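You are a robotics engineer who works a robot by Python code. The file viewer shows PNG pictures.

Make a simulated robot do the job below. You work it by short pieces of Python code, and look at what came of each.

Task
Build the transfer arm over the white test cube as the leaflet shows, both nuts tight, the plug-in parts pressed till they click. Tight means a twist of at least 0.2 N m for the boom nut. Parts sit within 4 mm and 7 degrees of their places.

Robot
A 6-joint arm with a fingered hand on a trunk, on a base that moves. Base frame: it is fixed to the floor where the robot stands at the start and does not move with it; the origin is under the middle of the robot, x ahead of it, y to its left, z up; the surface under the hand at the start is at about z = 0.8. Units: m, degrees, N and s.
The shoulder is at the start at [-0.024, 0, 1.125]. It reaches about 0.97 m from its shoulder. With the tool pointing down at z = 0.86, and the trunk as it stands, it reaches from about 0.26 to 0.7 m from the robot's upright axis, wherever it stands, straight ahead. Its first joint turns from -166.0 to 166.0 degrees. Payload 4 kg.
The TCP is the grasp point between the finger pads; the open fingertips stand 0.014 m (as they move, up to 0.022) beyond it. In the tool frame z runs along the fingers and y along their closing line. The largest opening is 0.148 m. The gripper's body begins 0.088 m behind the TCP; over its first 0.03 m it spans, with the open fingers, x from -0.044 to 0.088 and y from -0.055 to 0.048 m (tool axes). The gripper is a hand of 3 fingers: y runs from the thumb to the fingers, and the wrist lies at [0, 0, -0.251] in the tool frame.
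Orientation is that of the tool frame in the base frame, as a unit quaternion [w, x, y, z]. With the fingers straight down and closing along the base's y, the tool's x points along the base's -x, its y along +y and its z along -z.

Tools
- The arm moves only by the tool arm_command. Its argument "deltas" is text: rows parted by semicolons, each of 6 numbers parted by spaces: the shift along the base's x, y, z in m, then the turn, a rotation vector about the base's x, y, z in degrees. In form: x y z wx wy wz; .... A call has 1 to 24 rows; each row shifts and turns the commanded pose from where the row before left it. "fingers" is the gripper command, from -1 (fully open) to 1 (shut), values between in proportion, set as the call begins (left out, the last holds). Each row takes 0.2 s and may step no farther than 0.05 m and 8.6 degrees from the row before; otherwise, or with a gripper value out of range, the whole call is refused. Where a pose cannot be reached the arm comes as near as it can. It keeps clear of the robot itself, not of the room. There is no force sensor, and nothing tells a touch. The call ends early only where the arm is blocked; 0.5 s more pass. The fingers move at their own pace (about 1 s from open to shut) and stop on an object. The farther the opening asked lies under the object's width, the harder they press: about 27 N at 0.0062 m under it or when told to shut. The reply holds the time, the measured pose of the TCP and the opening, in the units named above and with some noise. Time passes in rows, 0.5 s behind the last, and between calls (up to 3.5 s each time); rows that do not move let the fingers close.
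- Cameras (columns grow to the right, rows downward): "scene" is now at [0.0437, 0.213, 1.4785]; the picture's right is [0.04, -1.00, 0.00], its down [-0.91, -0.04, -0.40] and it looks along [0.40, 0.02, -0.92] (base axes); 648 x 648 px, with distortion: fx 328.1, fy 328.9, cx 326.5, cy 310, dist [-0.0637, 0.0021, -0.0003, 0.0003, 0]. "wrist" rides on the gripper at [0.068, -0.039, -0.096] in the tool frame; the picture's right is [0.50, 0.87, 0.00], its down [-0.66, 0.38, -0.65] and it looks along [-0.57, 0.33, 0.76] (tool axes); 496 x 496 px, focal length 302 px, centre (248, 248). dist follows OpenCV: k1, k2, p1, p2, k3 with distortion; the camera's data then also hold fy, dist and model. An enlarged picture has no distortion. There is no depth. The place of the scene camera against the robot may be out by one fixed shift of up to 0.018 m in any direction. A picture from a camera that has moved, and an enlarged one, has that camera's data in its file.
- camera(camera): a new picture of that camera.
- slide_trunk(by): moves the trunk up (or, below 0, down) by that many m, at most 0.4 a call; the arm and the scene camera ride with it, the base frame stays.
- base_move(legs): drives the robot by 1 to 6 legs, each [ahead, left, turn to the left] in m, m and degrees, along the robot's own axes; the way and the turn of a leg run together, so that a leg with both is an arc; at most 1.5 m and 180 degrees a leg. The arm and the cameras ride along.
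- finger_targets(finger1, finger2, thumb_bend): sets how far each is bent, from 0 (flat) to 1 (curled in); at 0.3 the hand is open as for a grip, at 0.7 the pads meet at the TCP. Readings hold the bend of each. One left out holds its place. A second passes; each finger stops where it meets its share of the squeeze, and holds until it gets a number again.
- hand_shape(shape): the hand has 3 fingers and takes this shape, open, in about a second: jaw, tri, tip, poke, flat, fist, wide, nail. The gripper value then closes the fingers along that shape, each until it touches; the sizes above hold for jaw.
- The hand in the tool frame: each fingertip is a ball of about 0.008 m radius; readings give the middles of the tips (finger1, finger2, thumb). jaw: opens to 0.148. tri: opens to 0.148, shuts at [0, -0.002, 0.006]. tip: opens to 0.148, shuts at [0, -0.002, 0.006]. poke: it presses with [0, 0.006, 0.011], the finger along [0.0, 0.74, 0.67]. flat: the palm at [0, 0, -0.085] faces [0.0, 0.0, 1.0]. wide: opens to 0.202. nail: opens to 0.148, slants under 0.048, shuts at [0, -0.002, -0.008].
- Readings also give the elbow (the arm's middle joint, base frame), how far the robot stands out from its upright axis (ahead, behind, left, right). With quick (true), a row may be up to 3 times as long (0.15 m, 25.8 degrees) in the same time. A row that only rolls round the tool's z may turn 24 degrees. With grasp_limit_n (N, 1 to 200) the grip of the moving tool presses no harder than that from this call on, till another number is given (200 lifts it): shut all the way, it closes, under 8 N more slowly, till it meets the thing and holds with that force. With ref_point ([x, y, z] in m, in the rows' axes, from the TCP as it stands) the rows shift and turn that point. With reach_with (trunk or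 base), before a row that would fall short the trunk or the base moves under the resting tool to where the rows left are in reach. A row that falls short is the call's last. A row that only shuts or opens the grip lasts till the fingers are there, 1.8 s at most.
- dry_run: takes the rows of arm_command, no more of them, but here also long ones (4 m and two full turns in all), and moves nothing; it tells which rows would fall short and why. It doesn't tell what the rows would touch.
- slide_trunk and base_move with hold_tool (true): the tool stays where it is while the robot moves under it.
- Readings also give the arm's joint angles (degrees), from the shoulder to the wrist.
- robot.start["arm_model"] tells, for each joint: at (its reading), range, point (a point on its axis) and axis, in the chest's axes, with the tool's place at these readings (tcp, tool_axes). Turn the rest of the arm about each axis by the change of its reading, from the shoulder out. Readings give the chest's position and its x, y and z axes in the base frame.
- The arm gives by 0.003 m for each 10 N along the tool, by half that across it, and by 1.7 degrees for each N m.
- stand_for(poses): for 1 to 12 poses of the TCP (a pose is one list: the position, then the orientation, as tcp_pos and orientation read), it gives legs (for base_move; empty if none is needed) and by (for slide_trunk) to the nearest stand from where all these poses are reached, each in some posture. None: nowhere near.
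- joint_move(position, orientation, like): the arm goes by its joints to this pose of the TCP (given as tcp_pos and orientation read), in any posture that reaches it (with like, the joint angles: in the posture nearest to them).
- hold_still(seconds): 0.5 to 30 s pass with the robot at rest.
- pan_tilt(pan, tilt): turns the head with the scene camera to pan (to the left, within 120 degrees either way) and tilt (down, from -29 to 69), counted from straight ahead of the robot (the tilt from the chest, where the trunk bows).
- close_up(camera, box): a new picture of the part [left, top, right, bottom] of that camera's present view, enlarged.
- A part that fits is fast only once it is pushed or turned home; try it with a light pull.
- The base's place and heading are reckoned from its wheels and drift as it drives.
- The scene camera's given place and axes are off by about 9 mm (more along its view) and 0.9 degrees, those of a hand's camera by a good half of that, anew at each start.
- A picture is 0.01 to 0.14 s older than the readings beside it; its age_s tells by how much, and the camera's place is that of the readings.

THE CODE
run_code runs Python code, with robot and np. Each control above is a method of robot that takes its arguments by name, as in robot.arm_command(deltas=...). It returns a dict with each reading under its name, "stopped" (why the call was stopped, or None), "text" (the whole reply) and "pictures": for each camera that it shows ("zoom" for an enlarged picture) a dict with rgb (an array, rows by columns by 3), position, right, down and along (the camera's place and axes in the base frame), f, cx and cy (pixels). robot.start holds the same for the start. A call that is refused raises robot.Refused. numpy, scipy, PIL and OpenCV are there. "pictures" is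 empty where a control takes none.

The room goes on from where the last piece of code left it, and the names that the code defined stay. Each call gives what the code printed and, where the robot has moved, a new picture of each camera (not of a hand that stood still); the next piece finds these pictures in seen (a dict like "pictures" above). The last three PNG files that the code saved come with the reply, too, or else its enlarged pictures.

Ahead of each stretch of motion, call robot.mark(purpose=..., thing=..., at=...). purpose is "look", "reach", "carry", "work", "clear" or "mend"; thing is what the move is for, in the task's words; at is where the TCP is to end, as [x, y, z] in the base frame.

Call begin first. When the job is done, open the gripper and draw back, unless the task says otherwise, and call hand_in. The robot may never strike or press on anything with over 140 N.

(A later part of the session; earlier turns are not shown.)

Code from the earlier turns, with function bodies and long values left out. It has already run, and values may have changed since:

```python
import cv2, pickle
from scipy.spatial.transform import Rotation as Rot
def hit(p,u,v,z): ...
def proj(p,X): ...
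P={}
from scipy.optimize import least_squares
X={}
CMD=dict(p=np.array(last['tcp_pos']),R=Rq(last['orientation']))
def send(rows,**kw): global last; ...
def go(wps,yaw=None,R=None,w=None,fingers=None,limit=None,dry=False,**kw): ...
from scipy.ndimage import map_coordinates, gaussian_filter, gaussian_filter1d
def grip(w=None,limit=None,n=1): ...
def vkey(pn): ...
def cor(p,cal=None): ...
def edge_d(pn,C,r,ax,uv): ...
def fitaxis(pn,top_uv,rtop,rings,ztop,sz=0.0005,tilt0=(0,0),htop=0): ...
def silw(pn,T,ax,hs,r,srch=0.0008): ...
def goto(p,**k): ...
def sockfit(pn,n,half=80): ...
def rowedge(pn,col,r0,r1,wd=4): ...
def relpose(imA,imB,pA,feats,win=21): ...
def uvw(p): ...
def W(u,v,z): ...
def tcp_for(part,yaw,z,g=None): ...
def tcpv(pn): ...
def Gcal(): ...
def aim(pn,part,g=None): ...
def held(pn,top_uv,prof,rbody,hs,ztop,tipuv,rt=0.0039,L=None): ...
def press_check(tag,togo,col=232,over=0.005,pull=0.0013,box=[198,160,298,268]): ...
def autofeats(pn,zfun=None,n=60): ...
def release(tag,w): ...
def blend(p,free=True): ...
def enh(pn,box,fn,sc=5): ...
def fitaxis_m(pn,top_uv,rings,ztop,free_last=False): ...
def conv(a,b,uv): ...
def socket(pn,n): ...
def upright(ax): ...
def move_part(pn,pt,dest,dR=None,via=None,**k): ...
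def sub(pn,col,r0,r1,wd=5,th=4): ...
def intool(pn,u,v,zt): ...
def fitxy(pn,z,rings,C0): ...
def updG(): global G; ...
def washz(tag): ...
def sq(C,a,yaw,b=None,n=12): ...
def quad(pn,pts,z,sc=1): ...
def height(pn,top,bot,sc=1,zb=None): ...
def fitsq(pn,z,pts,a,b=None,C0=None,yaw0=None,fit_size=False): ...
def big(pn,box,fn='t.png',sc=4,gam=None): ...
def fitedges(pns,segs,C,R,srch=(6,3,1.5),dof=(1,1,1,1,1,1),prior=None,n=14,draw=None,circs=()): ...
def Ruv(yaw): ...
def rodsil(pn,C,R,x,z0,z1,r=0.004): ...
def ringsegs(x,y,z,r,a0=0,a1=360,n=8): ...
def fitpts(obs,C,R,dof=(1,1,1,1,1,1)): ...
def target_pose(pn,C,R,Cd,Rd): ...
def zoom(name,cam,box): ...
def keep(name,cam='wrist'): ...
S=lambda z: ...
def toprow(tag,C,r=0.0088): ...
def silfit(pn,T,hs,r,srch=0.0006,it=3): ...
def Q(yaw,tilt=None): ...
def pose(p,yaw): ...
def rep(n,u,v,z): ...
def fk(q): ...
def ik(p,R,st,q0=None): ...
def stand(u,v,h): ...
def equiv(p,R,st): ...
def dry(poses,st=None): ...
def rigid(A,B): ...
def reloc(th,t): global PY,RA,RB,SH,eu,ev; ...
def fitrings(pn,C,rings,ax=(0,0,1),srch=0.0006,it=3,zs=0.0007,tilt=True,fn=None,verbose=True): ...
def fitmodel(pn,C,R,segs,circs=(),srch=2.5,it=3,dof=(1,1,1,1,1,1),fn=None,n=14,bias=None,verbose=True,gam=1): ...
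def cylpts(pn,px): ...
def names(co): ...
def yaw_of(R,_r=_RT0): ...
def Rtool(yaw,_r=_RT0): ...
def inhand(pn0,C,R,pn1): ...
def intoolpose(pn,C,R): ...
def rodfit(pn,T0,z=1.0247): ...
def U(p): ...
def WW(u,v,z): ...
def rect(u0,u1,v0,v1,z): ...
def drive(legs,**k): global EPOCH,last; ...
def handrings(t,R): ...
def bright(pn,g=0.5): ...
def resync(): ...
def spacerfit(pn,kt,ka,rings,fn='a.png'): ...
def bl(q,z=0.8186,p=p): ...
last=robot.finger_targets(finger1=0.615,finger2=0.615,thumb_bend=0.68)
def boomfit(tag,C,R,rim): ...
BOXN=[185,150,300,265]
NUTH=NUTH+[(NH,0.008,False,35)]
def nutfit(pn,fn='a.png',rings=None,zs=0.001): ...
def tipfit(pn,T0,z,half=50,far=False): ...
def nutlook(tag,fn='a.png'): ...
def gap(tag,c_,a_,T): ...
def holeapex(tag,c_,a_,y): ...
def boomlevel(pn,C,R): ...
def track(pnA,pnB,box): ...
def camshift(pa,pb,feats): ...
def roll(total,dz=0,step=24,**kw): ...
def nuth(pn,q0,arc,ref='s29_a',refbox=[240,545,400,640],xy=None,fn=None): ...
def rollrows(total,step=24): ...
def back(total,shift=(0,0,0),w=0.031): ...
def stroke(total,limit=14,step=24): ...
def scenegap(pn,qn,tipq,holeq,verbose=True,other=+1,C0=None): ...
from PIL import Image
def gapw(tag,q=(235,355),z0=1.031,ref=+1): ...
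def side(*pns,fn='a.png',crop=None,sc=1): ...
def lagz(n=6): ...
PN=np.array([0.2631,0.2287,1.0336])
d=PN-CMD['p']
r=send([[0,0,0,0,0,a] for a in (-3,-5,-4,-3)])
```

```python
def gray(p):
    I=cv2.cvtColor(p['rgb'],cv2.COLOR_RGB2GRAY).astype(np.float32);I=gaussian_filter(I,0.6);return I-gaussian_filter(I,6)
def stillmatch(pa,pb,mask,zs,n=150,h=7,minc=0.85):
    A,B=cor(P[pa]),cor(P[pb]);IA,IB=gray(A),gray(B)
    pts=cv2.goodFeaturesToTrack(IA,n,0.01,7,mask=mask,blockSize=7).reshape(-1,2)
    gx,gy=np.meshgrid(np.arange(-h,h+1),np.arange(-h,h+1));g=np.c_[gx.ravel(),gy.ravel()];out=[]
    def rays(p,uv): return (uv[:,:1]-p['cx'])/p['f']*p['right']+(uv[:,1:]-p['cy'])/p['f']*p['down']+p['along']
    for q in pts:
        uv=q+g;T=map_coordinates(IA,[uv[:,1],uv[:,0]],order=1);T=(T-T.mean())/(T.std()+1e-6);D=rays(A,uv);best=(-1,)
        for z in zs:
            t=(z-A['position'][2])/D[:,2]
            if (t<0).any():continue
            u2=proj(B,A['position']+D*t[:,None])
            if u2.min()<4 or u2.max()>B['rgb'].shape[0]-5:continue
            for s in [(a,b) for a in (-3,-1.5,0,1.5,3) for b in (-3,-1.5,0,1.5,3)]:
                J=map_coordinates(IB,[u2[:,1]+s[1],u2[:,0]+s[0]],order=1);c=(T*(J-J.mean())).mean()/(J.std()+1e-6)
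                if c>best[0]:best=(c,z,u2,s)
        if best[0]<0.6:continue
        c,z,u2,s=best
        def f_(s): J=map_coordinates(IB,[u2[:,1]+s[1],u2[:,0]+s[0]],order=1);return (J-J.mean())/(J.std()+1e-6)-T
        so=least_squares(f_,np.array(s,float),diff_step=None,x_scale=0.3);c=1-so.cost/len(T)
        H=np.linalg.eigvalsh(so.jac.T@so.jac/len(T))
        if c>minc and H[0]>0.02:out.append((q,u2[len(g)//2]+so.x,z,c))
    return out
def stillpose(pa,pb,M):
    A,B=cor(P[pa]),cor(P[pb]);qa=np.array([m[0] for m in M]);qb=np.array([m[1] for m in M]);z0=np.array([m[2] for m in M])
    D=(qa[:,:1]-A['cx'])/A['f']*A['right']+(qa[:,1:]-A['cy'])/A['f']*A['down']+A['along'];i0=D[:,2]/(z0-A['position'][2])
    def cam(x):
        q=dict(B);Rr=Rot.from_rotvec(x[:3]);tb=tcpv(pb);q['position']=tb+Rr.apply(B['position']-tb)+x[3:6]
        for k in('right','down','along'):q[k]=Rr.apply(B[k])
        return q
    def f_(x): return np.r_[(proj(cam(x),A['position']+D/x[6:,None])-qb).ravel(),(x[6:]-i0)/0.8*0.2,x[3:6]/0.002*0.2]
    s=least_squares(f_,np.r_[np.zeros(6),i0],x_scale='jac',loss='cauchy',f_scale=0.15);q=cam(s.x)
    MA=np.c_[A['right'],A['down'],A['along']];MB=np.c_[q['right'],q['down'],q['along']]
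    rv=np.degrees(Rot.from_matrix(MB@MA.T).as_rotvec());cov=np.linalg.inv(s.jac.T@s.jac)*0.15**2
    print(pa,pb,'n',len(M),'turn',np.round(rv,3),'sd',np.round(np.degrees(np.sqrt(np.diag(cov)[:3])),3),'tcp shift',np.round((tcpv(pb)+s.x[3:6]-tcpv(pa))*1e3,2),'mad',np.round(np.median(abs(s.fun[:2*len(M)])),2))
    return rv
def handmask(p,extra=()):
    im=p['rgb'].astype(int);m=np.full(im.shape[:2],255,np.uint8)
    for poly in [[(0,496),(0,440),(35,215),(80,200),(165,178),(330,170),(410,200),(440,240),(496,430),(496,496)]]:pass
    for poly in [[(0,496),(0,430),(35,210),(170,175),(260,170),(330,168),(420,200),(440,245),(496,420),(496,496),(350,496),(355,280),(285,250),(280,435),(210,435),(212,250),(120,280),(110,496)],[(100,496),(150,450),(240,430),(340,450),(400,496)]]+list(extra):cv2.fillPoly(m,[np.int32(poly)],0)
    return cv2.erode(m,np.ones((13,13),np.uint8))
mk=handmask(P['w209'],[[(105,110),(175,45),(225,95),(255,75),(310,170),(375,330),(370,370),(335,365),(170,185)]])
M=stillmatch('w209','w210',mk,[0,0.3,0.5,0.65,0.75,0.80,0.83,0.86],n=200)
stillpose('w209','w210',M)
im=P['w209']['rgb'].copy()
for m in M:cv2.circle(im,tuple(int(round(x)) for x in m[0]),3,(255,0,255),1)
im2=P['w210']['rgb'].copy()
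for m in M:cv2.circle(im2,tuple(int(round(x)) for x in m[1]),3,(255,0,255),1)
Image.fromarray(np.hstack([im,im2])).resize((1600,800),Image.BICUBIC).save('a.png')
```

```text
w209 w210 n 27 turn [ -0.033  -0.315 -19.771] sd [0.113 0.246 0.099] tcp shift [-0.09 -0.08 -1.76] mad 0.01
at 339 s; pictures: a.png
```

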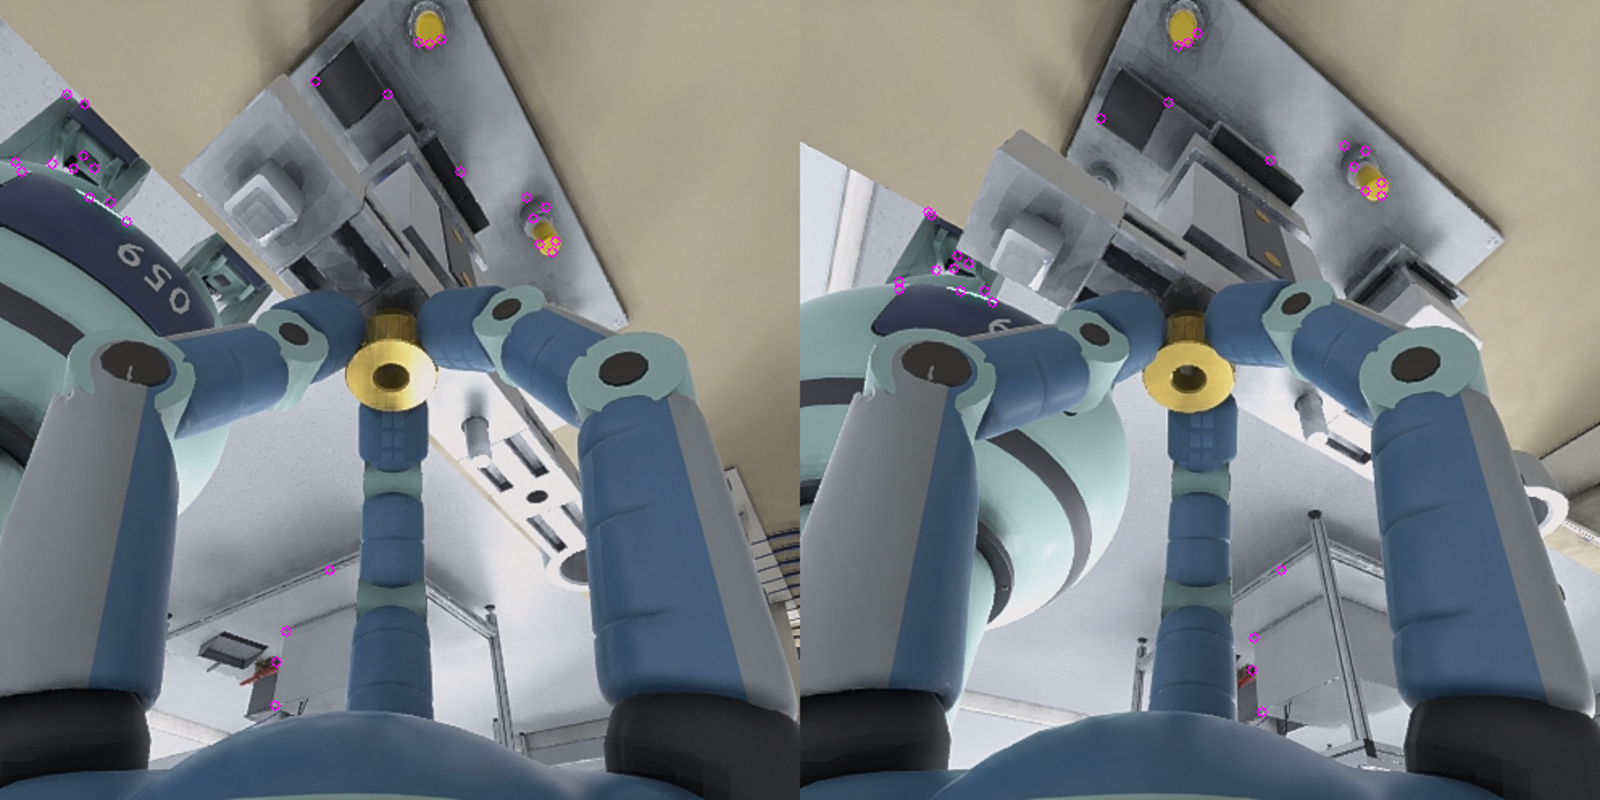

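```python
mk4=handmask(P['w204'],[[(105,110),(175,35),(225,85),(255,75),(310,170),(375,330),(370,370),(335,365),(170,185)]])
M4=stillmatch('w204','w209',mk4,[0,0.4,0.65,0.80,0.85],n=300,minc=0.9)
def stillpose2(pa,pb,M,zf,lines=()):
    A,B=cor(P[pa]),cor(P[pb]);qa=np.array([m[0] for m in M]);qb=np.array([m[1] for m in M]);zz=np.array([zf(*m[0]) for m in M]);z0,sz=zz[:,0],zz[:,1]
    D=(qa[:,:1]-A['cx'])/A['f']*A['right']+(qa[:,1:]-A['cy'])/A['f']*A['down']+A['along'];i0=D[:,2]/(z0-A['position'][2]);si=i0*sz/(A['position'][2]-z0)
    def cam(x):
        q=dict(B);Rr=Rot.from_rotvec(x[:3]);tb=tcpv(pb);q['position']=tb+Rr.apply(B['position']-tb)+x[3:6]
        for k in('right','down','along'):q[k]=Rr.apply(B[k])
        return q
    def f_(x):
        q=cam(x);o=[(proj(q,A['position']+D/x[6:,None])-qb).ravel(),(x[6:]-i0)/si*0.15]
        for L,E in lines:
            a,b=proj(q,L);t=(b-a)/np.linalg.norm(b-a);o.append((E-a)@[t[1],-t[0]])
        return np.concatenate(o)
    s=least_squares(f_,np.r_[np.zeros(6),i0],x_scale='jac',loss='soft_l1',f_scale=0.15);q=cam(s.x)
    MA=np.c_[A['right'],A['down'],A['along']];MB=np.c_[q['right'],q['down'],q['along']]
    rv=np.degrees(Rot.from_matrix(MB@MA.T).as_rotvec());cov=np.linalg.inv(s.jac.T@s.jac)*0.15**2
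    cmd=np.degrees((P[pb]['cmdR']*P[pa]['cmdR'].inv()).as_rotvec())
    print(pa,pb,'n',len(M),'turn less command',np.round(rv-cmd,3),'sd',np.round(np.degrees(np.sqrt(np.diag(cov)[:3])),3),'tcp shift',np.round((tcpv(pb)+s.x[3:6]-tcpv(pa))*1e3,2),'mad',np.round(np.median(abs(s.fun[:2*len(M)])),2))
    return rv-cmd
zf=lambda x,y:(0.83,0.02) if (x>170 and y<210) else ((0.2,0.2) if y>300 and x<380 else ((0.85,0.05) if x>400 else (0.4,0.2)))
stillpose2('w204','w209',M4,zf)
mk5=handmask(P['w205'],[[(85,165),(130,75),(200,110),(240,85),(300,130),(470,310),(460,335),(300,275),(150,190)]])
M5=stillmatch('w205','w210',mk5,[0,0.4,0.65,0.80,0.85],n=300,minc=0.9)
zf5=lambda x,y:(0.83,0.02) if (x>150 and y<215) else ((0.2,0.2) if y>300 and x>190 else (0.5,0.2))
stillpose2('w205','w210',M5,zf5)
def edgeline(pn,a,b,z,n=25,sr=3):
    p=cor(P[pn]);im=gaussian_filter(p['rgb'].astype(np.float32),(0.7,0.7,0));a,b=np.array(a,float),np.array(b,float);t=(b-a)/np.linalg.norm(b-a);nr=np.array([t[1],-t[0]])
    uv=a+np.linspace(0,1,n)[:,None]*(b-a);ss=np.linspace(-sr,sr,61);Q=uv[:,None]+nr*ss[None,:,None]
    I=np.stack([map_coordinates(im[...,c],[Q[...,1],Q[...,0]],order=3,mode='nearest') for c in range(3)],-1)
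    Gm=np.linalg.norm(gaussian_filter1d(np.gradient(I,axis=1),3,axis=1),axis=2);E=uv+nr*ss[Gm.argmax(1)][:,None]
    Xs=np.array([hit(p,*e,z) for e in E]);c=Xs.mean(0);d=np.linalg.svd(Xs-c)[2][0];res=(Xs-c)@[-d[1],d[0],0]
    print(pn,'dir %.3f'%(np.degrees(np.arctan2(d[1],d[0]))%90),'rms mm %.2f'%(res.std()*1e3),'len %.0f'%(np.ptp((Xs-c)@d)*1e3))
    return np.array([c-0.05*d,c+0.05*d]),E
L1=edgeline('w209',(292,4),(384,187),0.805);L1b=edgeline('w210',(277,3),(432,142),0.805)
L2=edgeline('w209',(4,17),(108,113),0.7985);L2b=edgeline('w210',(3,91),(97,144),0.7985)
stillpose2('w209','w210',M,zf,[(L1[0],L1b[1]),(L2[0],L2b[1])])
```

```text
w204 w209 n 66 turn less command [ 0.2    0.06  -0.164] sd [0.014 0.025 0.01 ] tcp shift [ 0.71 -0.   -1.83] mad 0.07
w205 w210 n 77 turn less command [ 0.191  0.318 -0.32 ] sd [0.012 0.019 0.009] tcp shift [-0.1   0.48 -0.73] mad 0.07
w209 dir 22.471 rms mm 0.15 len 216
w210 dir 22.416 rms mm 0.16 len 213
w209 dir 22.261 rms mm 0.67 len 104
w210 dir 22.155 rms mm 1.37 len 94
w209 w210 n 27 turn less command [-0.007 -0.414  0.273] sd [0.054 0.088 0.028] tcp shift [-1.    1.23  0.95] mad 0.03
at 339 s; pictures: none, as the robot has not moved
```

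```python
mk8=handmask(P['w208'],[[(130,85),(185,28),(235,80),(255,75),(300,165),(380,305),(380,335),(335,335),(190,175)]])
M8=stillmatch('w208','w209',mk8,[0,0.4,0.65,0.80,0.85],n=300,minc=0.88)
stillpose2('w208','w209',M8,zf)
M84=stillmatch('w208','w204',mk8,[0,0.4,0.65,0.80,0.85],n=300,minc=0.88)
stillpose2('w208','w204',M84,zf)
M95=stillmatch('w209','w205',mk,[0,0.3,0.5,0.65,0.75,0.80,0.83,0.86],n=200)
L1c=edgeline('w205',(274,4),(425,146),0.805)
stillpose2('w209','w205',M95,zf,[(L1[0],L1c[1])])
zoom('s42_b','scene',[380,220,570,410]);side('s40_b','s42_b',fn='a.png',sc=1.3)
zoom('s42_a','scene',[420,220,500,300]);Image.fromarray(P['s42_a']['rgb']).resize((992,992),Image.BICUBIC).save('b.png')
p=cor(P['w211']);q=hit(p,244.3,253.5,1.031);print(q,(q-tcpv('w211'))*1e3,uvw(q))
```

```text
w208 w209 n 66 turn less command [-0.037 -0.161 -0.04 ] sd [0.023 0.053 0.016] tcp shift [  1.2    0.89 -31.49] mad 0.07
w208 w204 n 63 turn less command [-0.293 -0.034  0.126] sd [0.021 0.042 0.013] tcp shift [  1.48   0.8  -32.1 ] mad 0.06
w205 dir 22.376 rms mm 0.14 len 213
w209 w205 n 29 turn less command [-0.191 -0.604  0.529] sd [0.086 0.094 0.032] tcp shift [ 0.36 -0.28 -0.28] mad 0.03
[0.2559 0.2217 1.031 ] [-9.5722 -9.3362 -3.3873] [-0.0197 -0.0085  1.031 ]
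at 339 s; pictures: a.png, b.png
```

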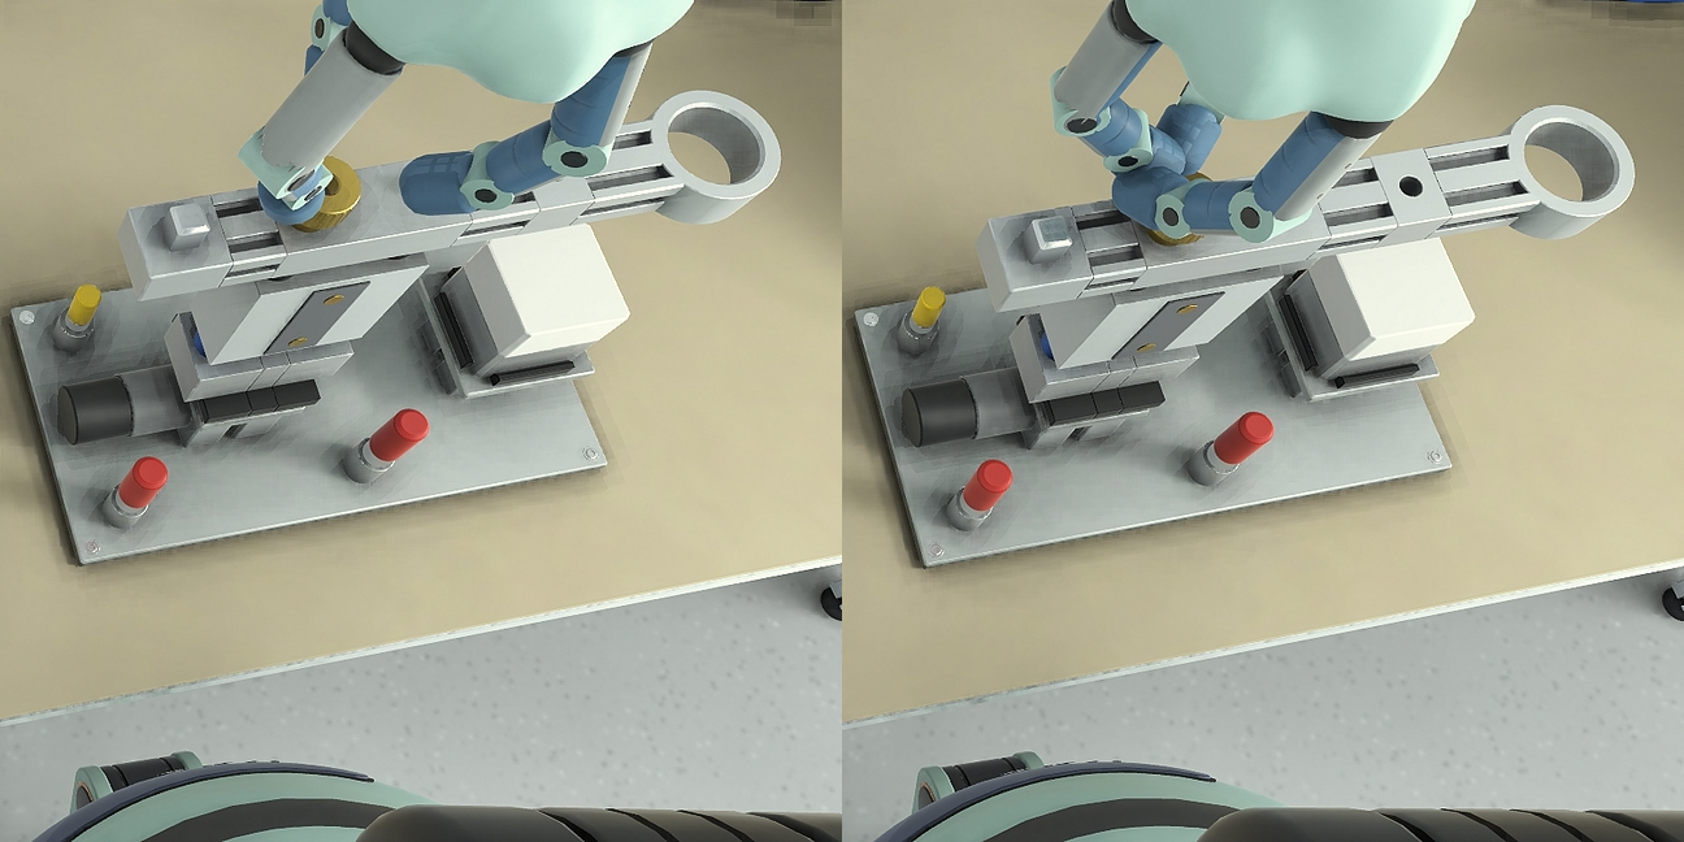

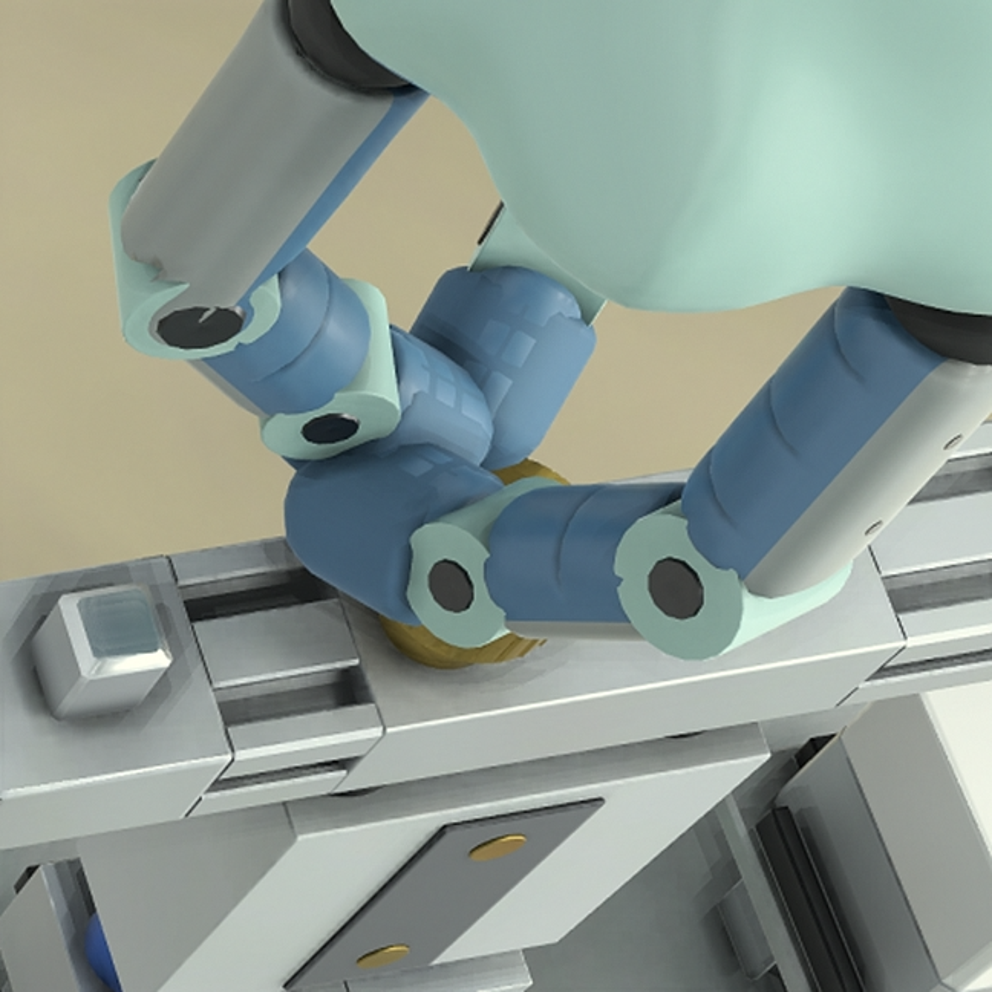

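```python
d=np.array([0.0145,0.0145,0.003])
robot.mark(purpose='mend',thing='brass nut',at=[float(x) for x in CMD['p']+d])
r=send([list(d*k)+[0,0,0] for k in (0.2,0.3,0.3,0.2)]);print(r['fingertips'],r['bend'])
zoom('s43_b','scene',[380,220,570,410]);side('s40_b','s43_b',fn='a.png',sc=1.3)
zoom('w212_c','wrist',[150,130,370,350]);Image.fromarray(P['w212_c']['rgb']).resize((992,992),Image.BICUBIC).save('b.png')
print(X['nutFar'])
```

```text
tcp [0.2763 0.2458 1.0382] err mm [-1.3  2.6  1.6] yaw -169.22 tilt [0.11 0.01] roterr [ 0.01 -0.11 -0.22] w 0.0143 stopped None
[[0.0134, 0.0081, 0.0059], [-0.0174, -0.0011, 0.0042], [0.0003, -0.0149, 0.006]] [0.66, 0.67, 0.66]
[0.7002 0.4031 0.8209]
at 340 s; pictures: scene, wrist, a.png, b.png
```

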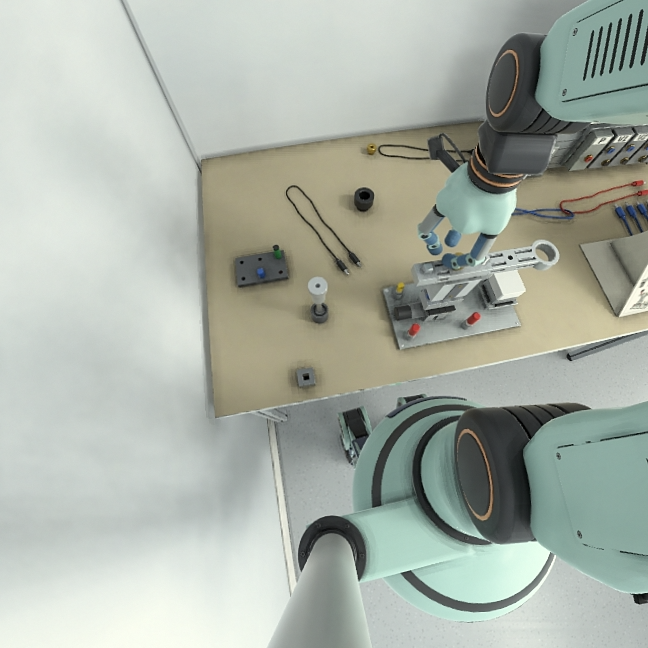

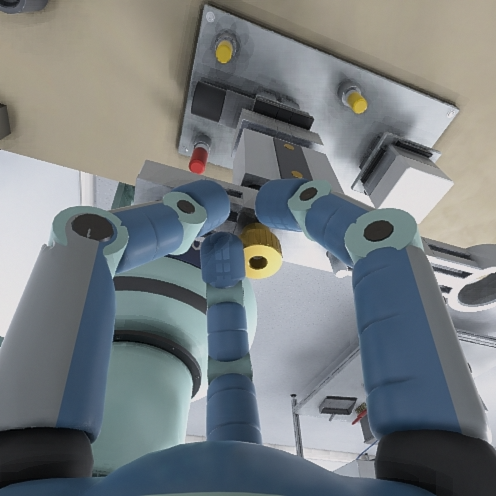

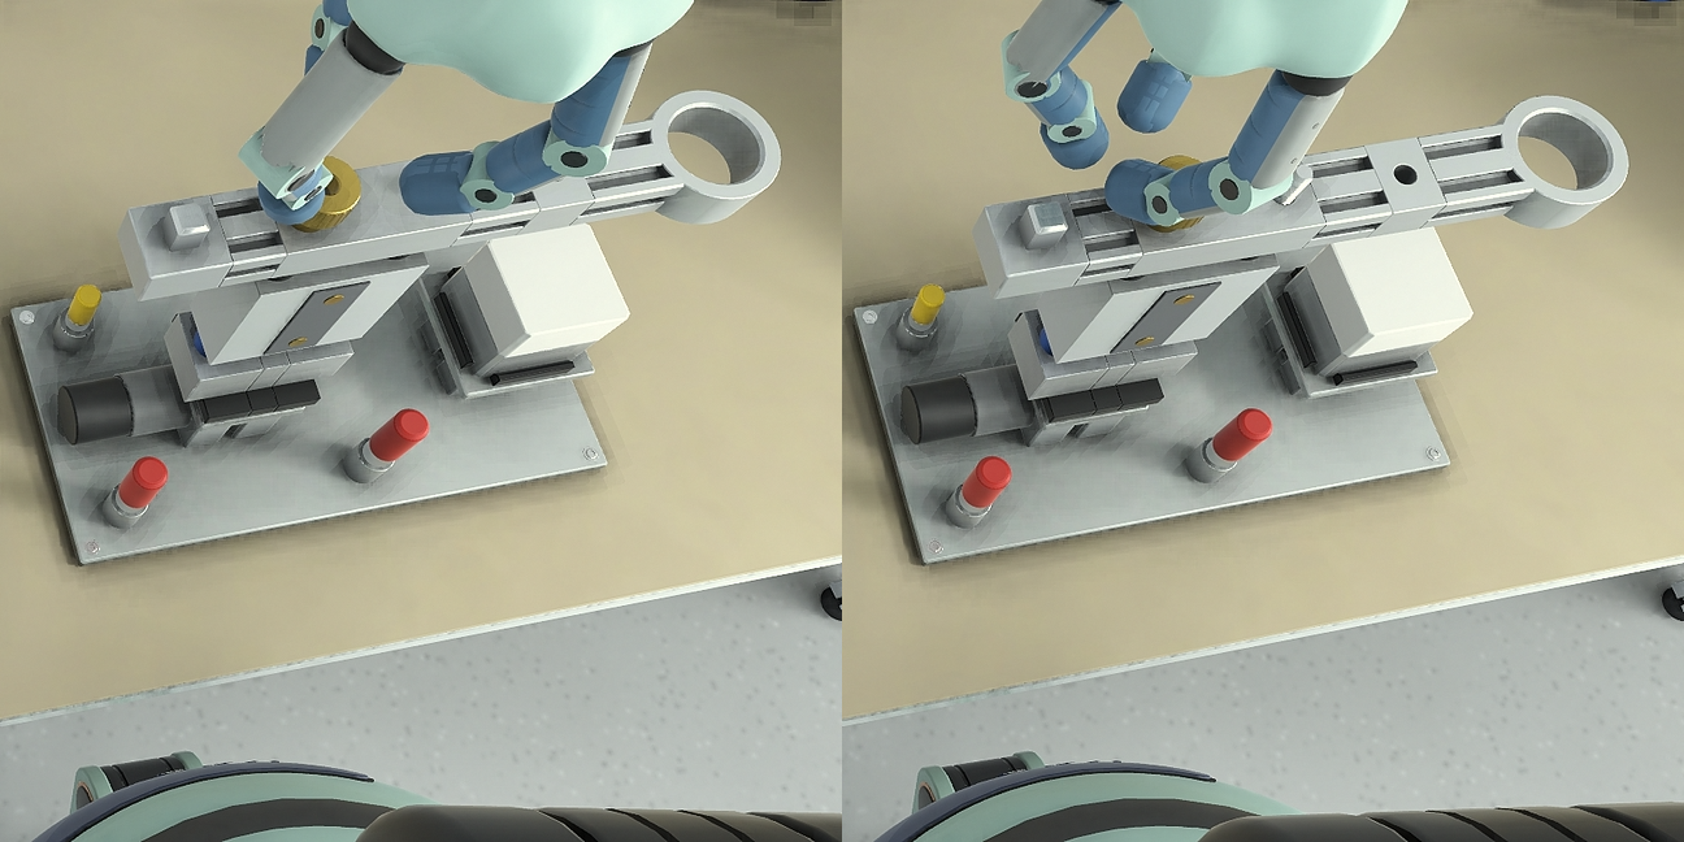

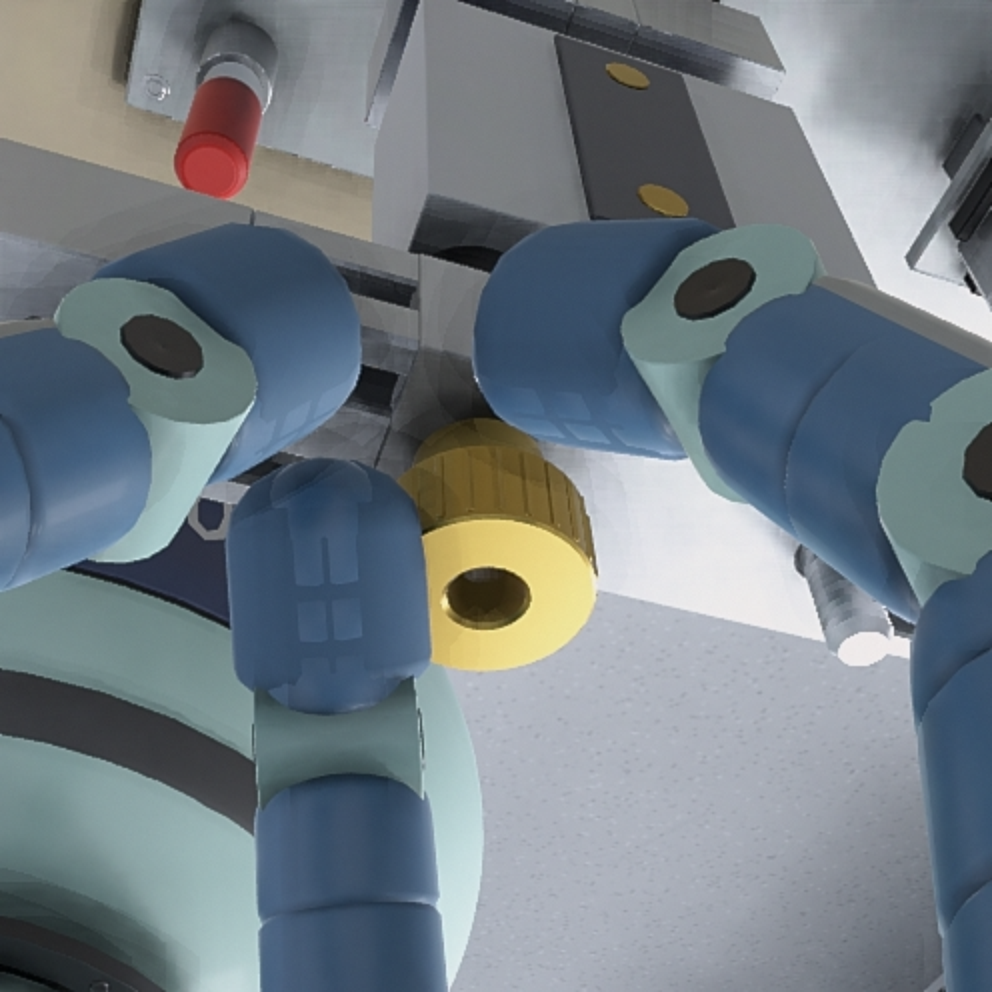

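```python
zoom('s43_n','scene',[345,125,399,179]);Image.fromarray(P['s43_n']['rgb']).resize((800,800),Image.BICUBIC).save('a.png')
NF=X['nutFar'].copy();rob=np.array(last['robot x, y, heading']);dv=NF[:2]-rob[:2];print(np.linalg.norm(dv),np.degrees(np.arctan2(dv[1],dv[0])))
up=CMD['p']+[0,0,0.05]
for ya in (-100,-30):
  for z in (0.824,0.85):
    print(ya,z,dry([(up,-169),(np.r_[NF[:2]-0.2*dv/np.linalg.norm(dv),0.95],ya),(np.r_[NF[:2],z],ya)]))
print(robot.stand_for(poses=[list(map(float,np.r_[NF[:2],0.823]))+[float(x) for x in Rtool(-30).as_quat()[[3,0,1,2]]]])['text'])
```

```text
0.7301457964123174 17.719347012096865
-100 0.824 would fall short: row 3 (row 3: the arm is stretched; short by 0.034 m and 0.0 degrees; no clear posture reaches the last pose from here; it does with the base 0.1 m ahead and 0.0 to the left; it does with the tool turned by [17.0, -25.0, 0.0] degrees about the base axes; with reach_with the robot looks for a place from which the rows are in reach)
-100 0.85 would fall short: row 3 (row 3: the arm is stretched; short by 0.031 m and 0.0 degrees; no clear posture reaches the last pose from here; it does with the base 0.1 m ahead and 0.0 to the left; it does with the tool turned by [17.0, -25.0, 0.0] degrees about the base axes; with reach_with the robot looks for a place from which the rows are in reach)
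-30 0.824 would fall short: row 3 (row 3: the arm is stretched; short by 0.033 m and 0.0 degrees; no clear posture reaches the last pose from here; it does with the base 0.1 m ahead and 0.0 to the left; it does with the tool turned by [26.0, -15.0, 0.0] degrees about the base axes; with reach_with the robot looks for a place from which the rows are in reach)
-30 0.85 would fall short: row 3 (row 3: the arm is stretched; short by 0.031 m and 0.0 degrees; no clear posture reaches the last pose from here; it does with the base 0.1 m ahead and 0.0 to the left; it does with the tool turned by [26.0, -15.0, 0.0] degrees about the base axes; with reach_with the robot looks for a place from which the rows are in reach)
legs: None
by: None
at 340 s; pictures: scene, wrist, a.png
```

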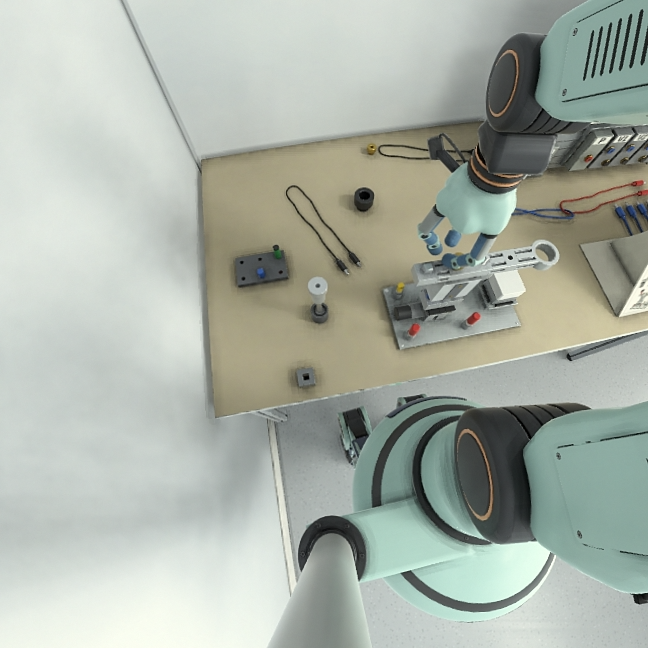

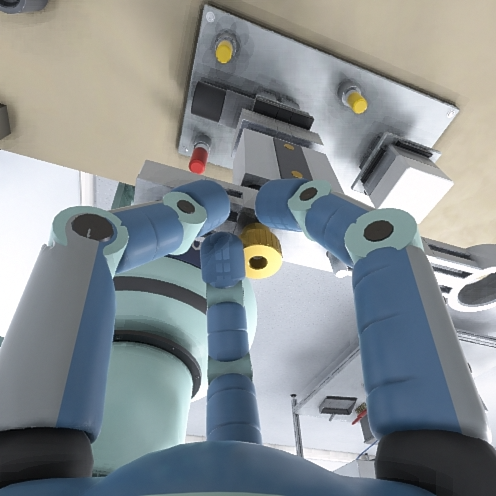

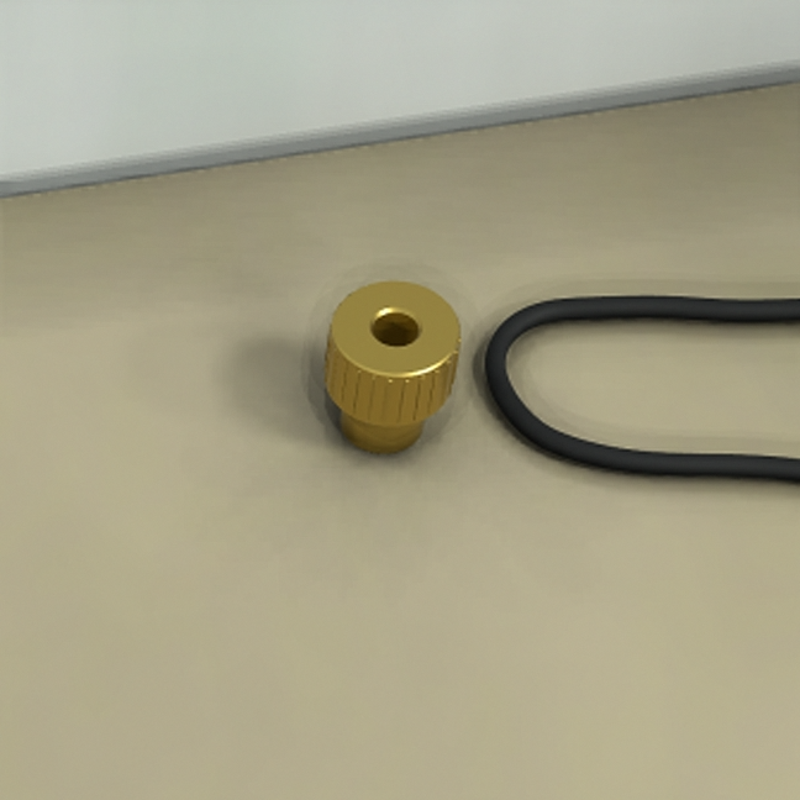

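```python
out=np.r_[dv/np.linalg.norm(dv),0]
def Rlean(yaw,deg,dirn): return Rot.from_rotvec(np.radians(deg)*np.cross([0,0,-1.],dirn))*Rtool(yaw)
RN2=Rlean(-36,8.5,out);zt=RN2.apply([0,0,1]);print(zt)
TN2=NF-[0,0,0.006]-0.0082*zt+[0,0,0.002]
HN2=TN2-0.045*zt
s1=CMD['p']+[-0.007,0.008,0.008]
wps=[s1,s1+[0,0,0.04],np.r_[(s1+out*0.10)[:2],1.085],HN2-0.05*zt-out*0.03,HN2]
go(wps,R=RN2,dry=True,rwin=(0.06,0.97),v0=0.008,rad=[0.006,0.03,0.08,0.04],wmax=8.4)
print(dry([(wps[1],-169),(wps[2],-120),(HN2,RN2),(TN2+out*0.003,RN2)]))
```

```text
[ 0.1408  0.045  -0.989 ]
24 every row is in reach
every row is in reach
at 340 s; pictures: scene, wrist
```

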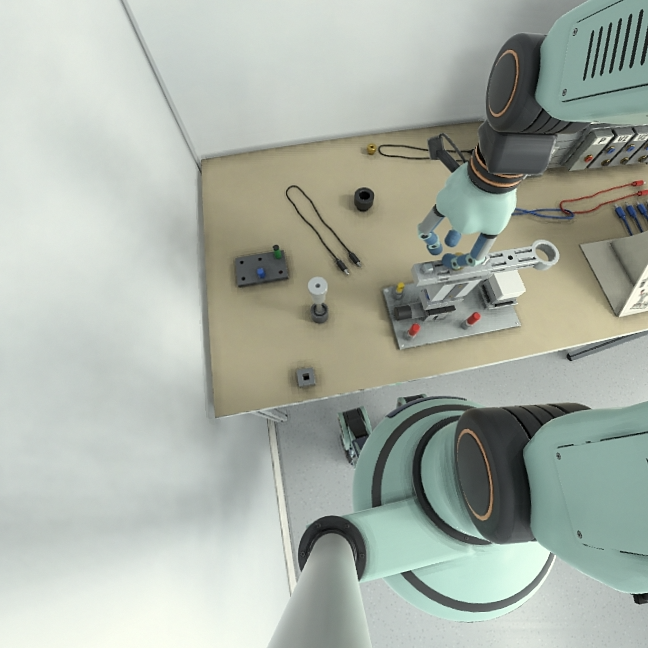

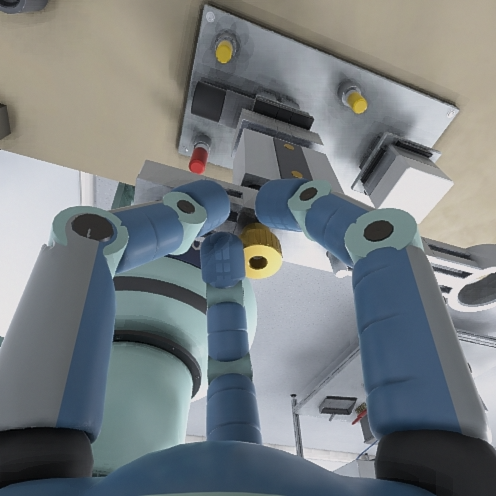

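```python
robot.mark(purpose='reach',thing='second brass nut',at=[float(x) for x in TN2])
r=go(wps,R=RN2,w=0.036,limit=14,rwin=(0.06,0.97),v0=0.008,rad=[0.006,0.03,0.08,0.04],wmax=8.4)
keep('w213');p=cor(P['w213']);q=proj(p,NF[None])[0];print(q)
zoom('w213_a','wrist',[int(q[0])-42,int(q[1])-48,int(q[0])+42,int(q[1])+36]);Image.fromarray(P['w213_a']['rgb']).resize((992,992),Image.BICUBIC).save('a.png')
zoom('s44_b','scene',[380,220,570,410]);side('s40_b','s44_b',fn='b.png',sc=1.3)
```

```text
tcp [0.6926 0.3998 0.867 ] err mm [-0.1 -0.9 -2.5] yaw -36.39 tilt [7.79 2.51] roterr [-0.05  0.28 -0.1 ] w 0.0369 stopped None
[244.9015 179.85  ]
at 346 s; pictures: scene, wrist, a.png, b.png
```

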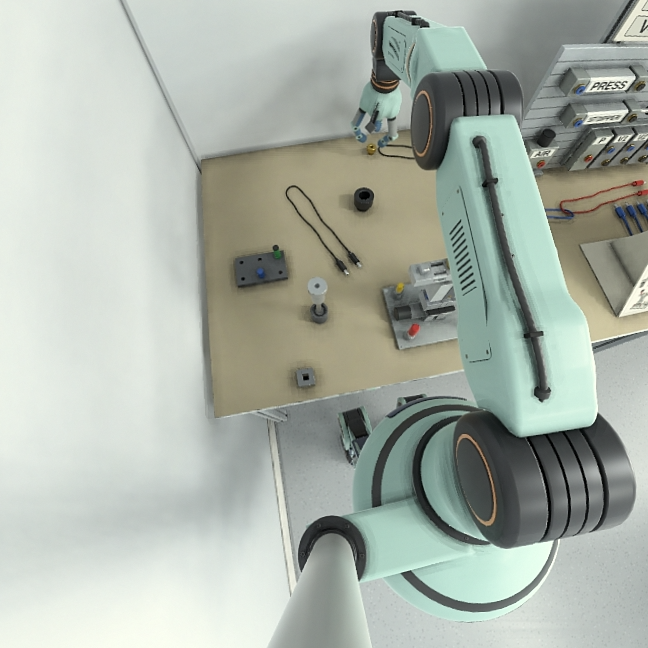

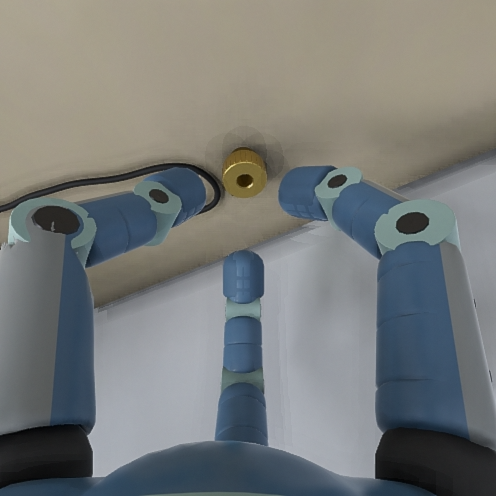

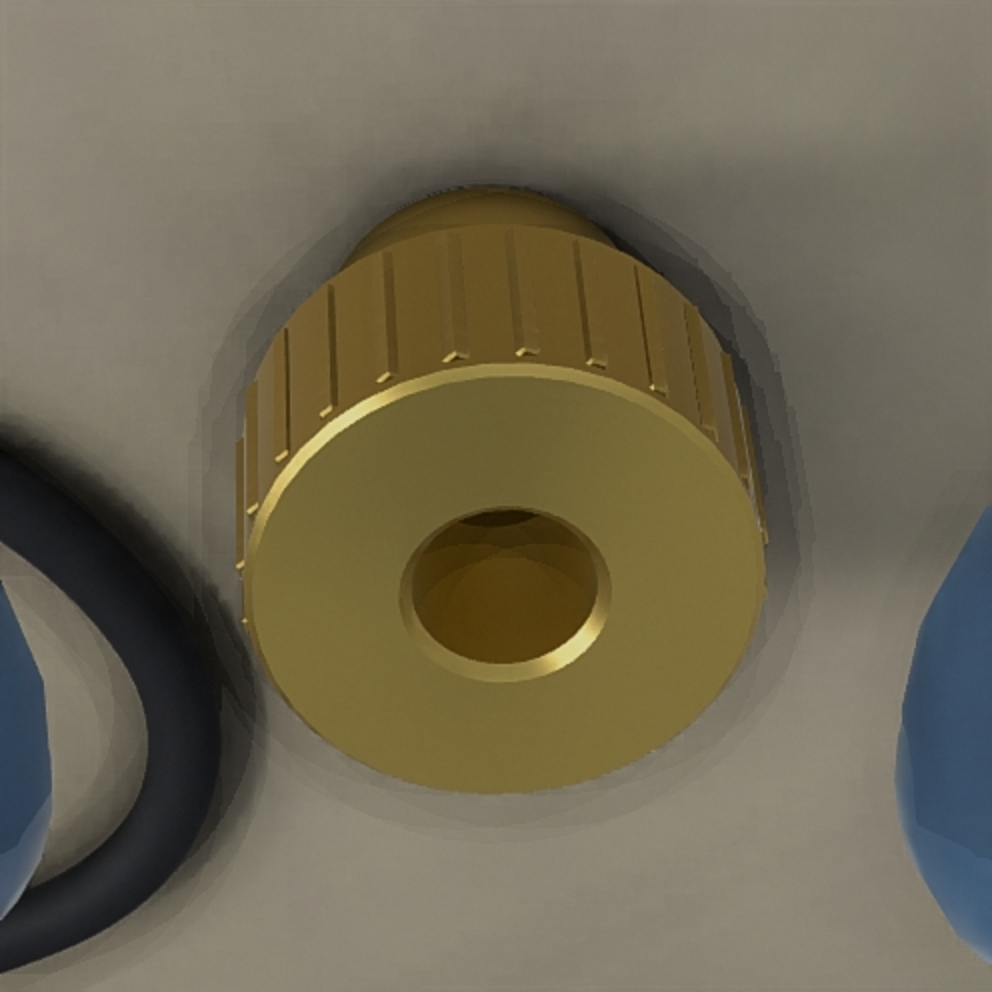

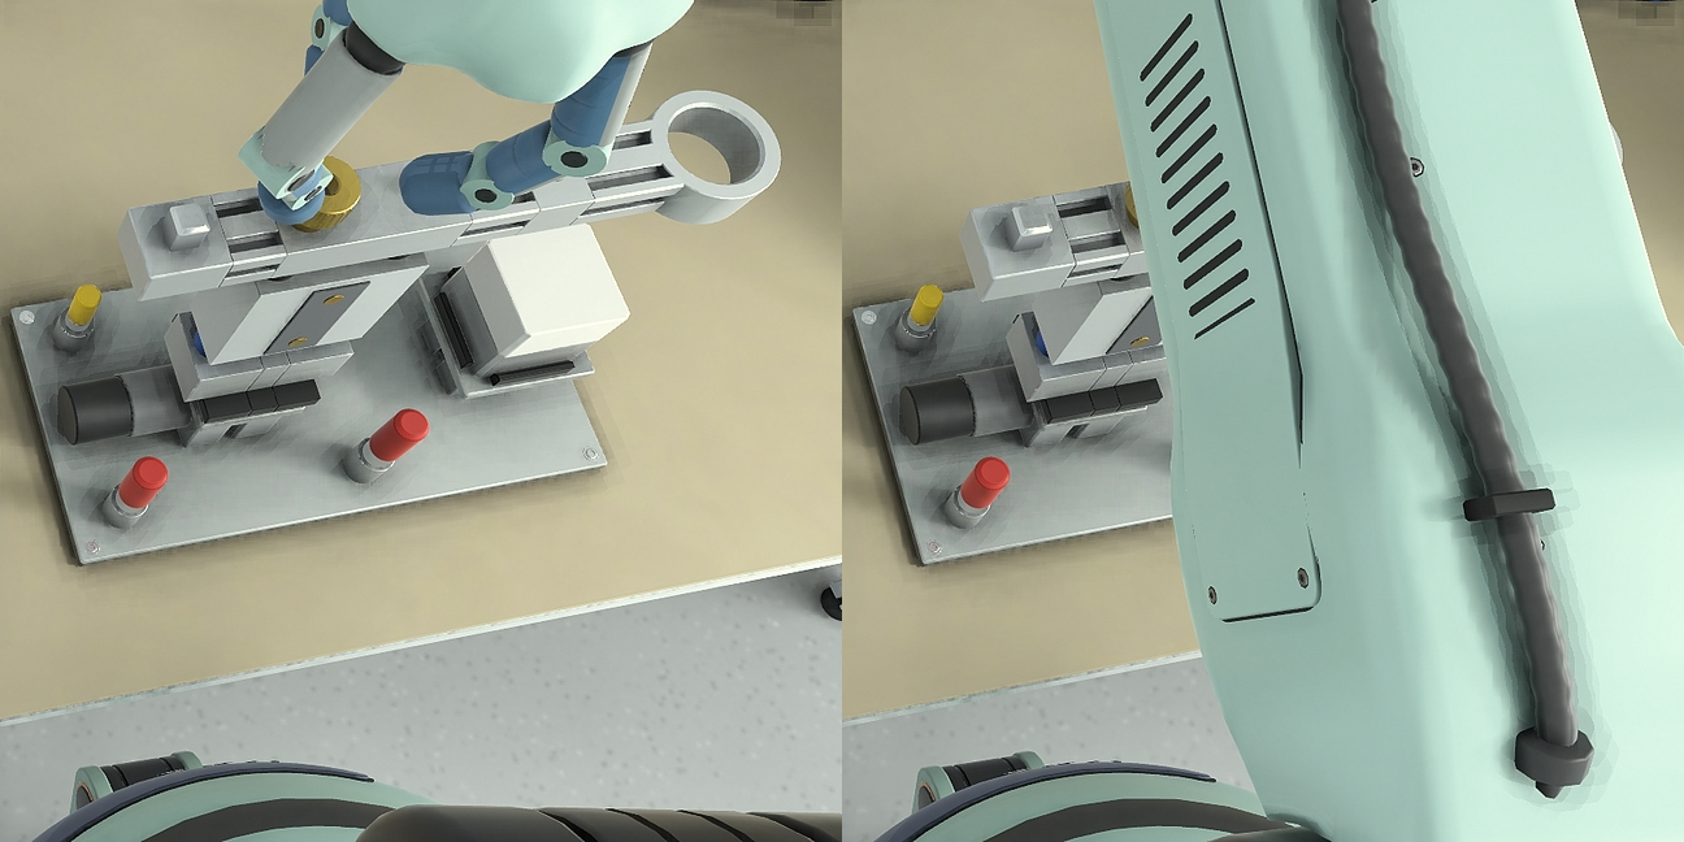

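```python
p=cor(P['w213_a'])
c_,a_=fitrings('w213_a',hit(p,252.5,295,0.821),NUTH,zs=0.002,srch=0.0004,it=4,fn='a.png',tilt=False)
print('nut-tcp',(c_-tcpv('w213_a'))*1e3,'tcpv-CMD',(tcpv('w213_a')-CMD['p'])*1e3,'vs X',(c_-NF)*1e3)
p=cor(P['w213'])
for q in [(218,194),(212,180),(205,208),(195,168)]:print(np.round((uvw(hit(p,*q,0.801))-uvw(c_))*1e3))
```

```text
C [0.6999 0.4029 0.8226] tilt [-0.  0.] mad px 0.45 bottom [0.6999 0.4029 0.8008]
nut-tcp [  7.1926   2.6842 -45.9203] tcpv-CMD [-0.032  -0.4654 -0.9886] vs X [-0.303  -0.1745  1.7311]
[ 27.  14. -22.]
[ 24.   3. -22.]
[ 40.  19. -22.]
[ 27. -10. -22.]
at 346 s; pictures: a.png
```

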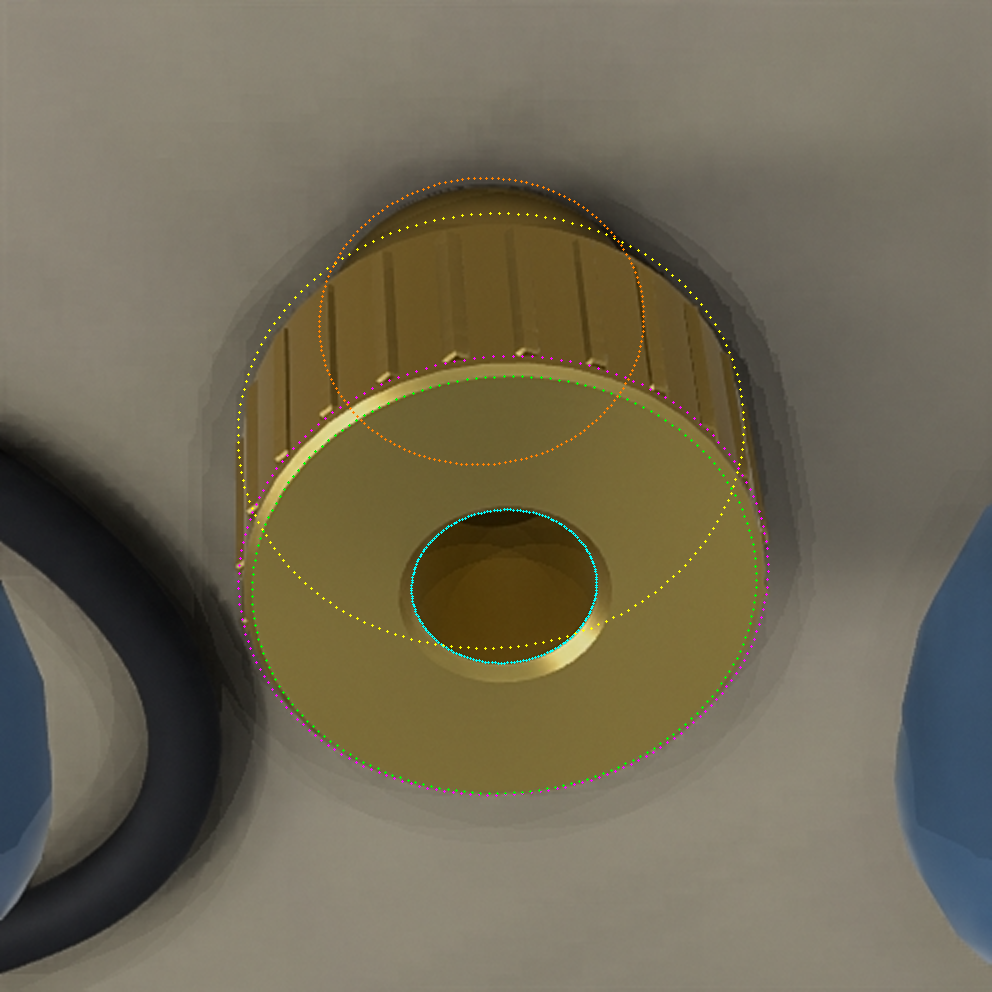

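```python
c2=hit(cor(P['w213_a']),*proj(cor(P['w213_a']),c_[None])[0],0.8218)
d=c2-[0,0,0.006]-0.0082*zt-tcpv('w213_a');print(d*1e3)
TN2=CMD['p']+d
robot.mark(purpose='reach',thing='second brass nut',at=[float(x) for x in TN2])
r=go([TN2],v0=0.01,v1=0.005,acc=0.006)
zoom('w214_a','wrist',BOXN)
r=grip(limit=14)
zoom('w215_a','wrist',BOXN);side('w214_a','w215_a',sc=1.5)
```

```text
[  6.6526   2.2919 -44.6414]
tcp [0.6986 0.4025 0.8215] err mm [-0.8 -0.5 -3.4] yaw -36.39 tilt [7.83 2.62] roterr [ 0.06  0.25 -0.1 ] w 0.0369 stopped None
tcp [0.6984 0.4026 0.8211] err mm [-1.  -0.4 -3.8] yaw -36.39 tilt [7.83 2.62] roterr [ 0.06  0.25 -0.1 ] w 0.0203 stopped None
tips [[0.0142, 0.008, 0.0047], [-0.0161, 0.0106, 0.0051], [-0.0006, -0.0165, 0.0052]] bend [0.66, 0.65, 0.65]
at 349 s; pictures: scene, wrist, a.png
```

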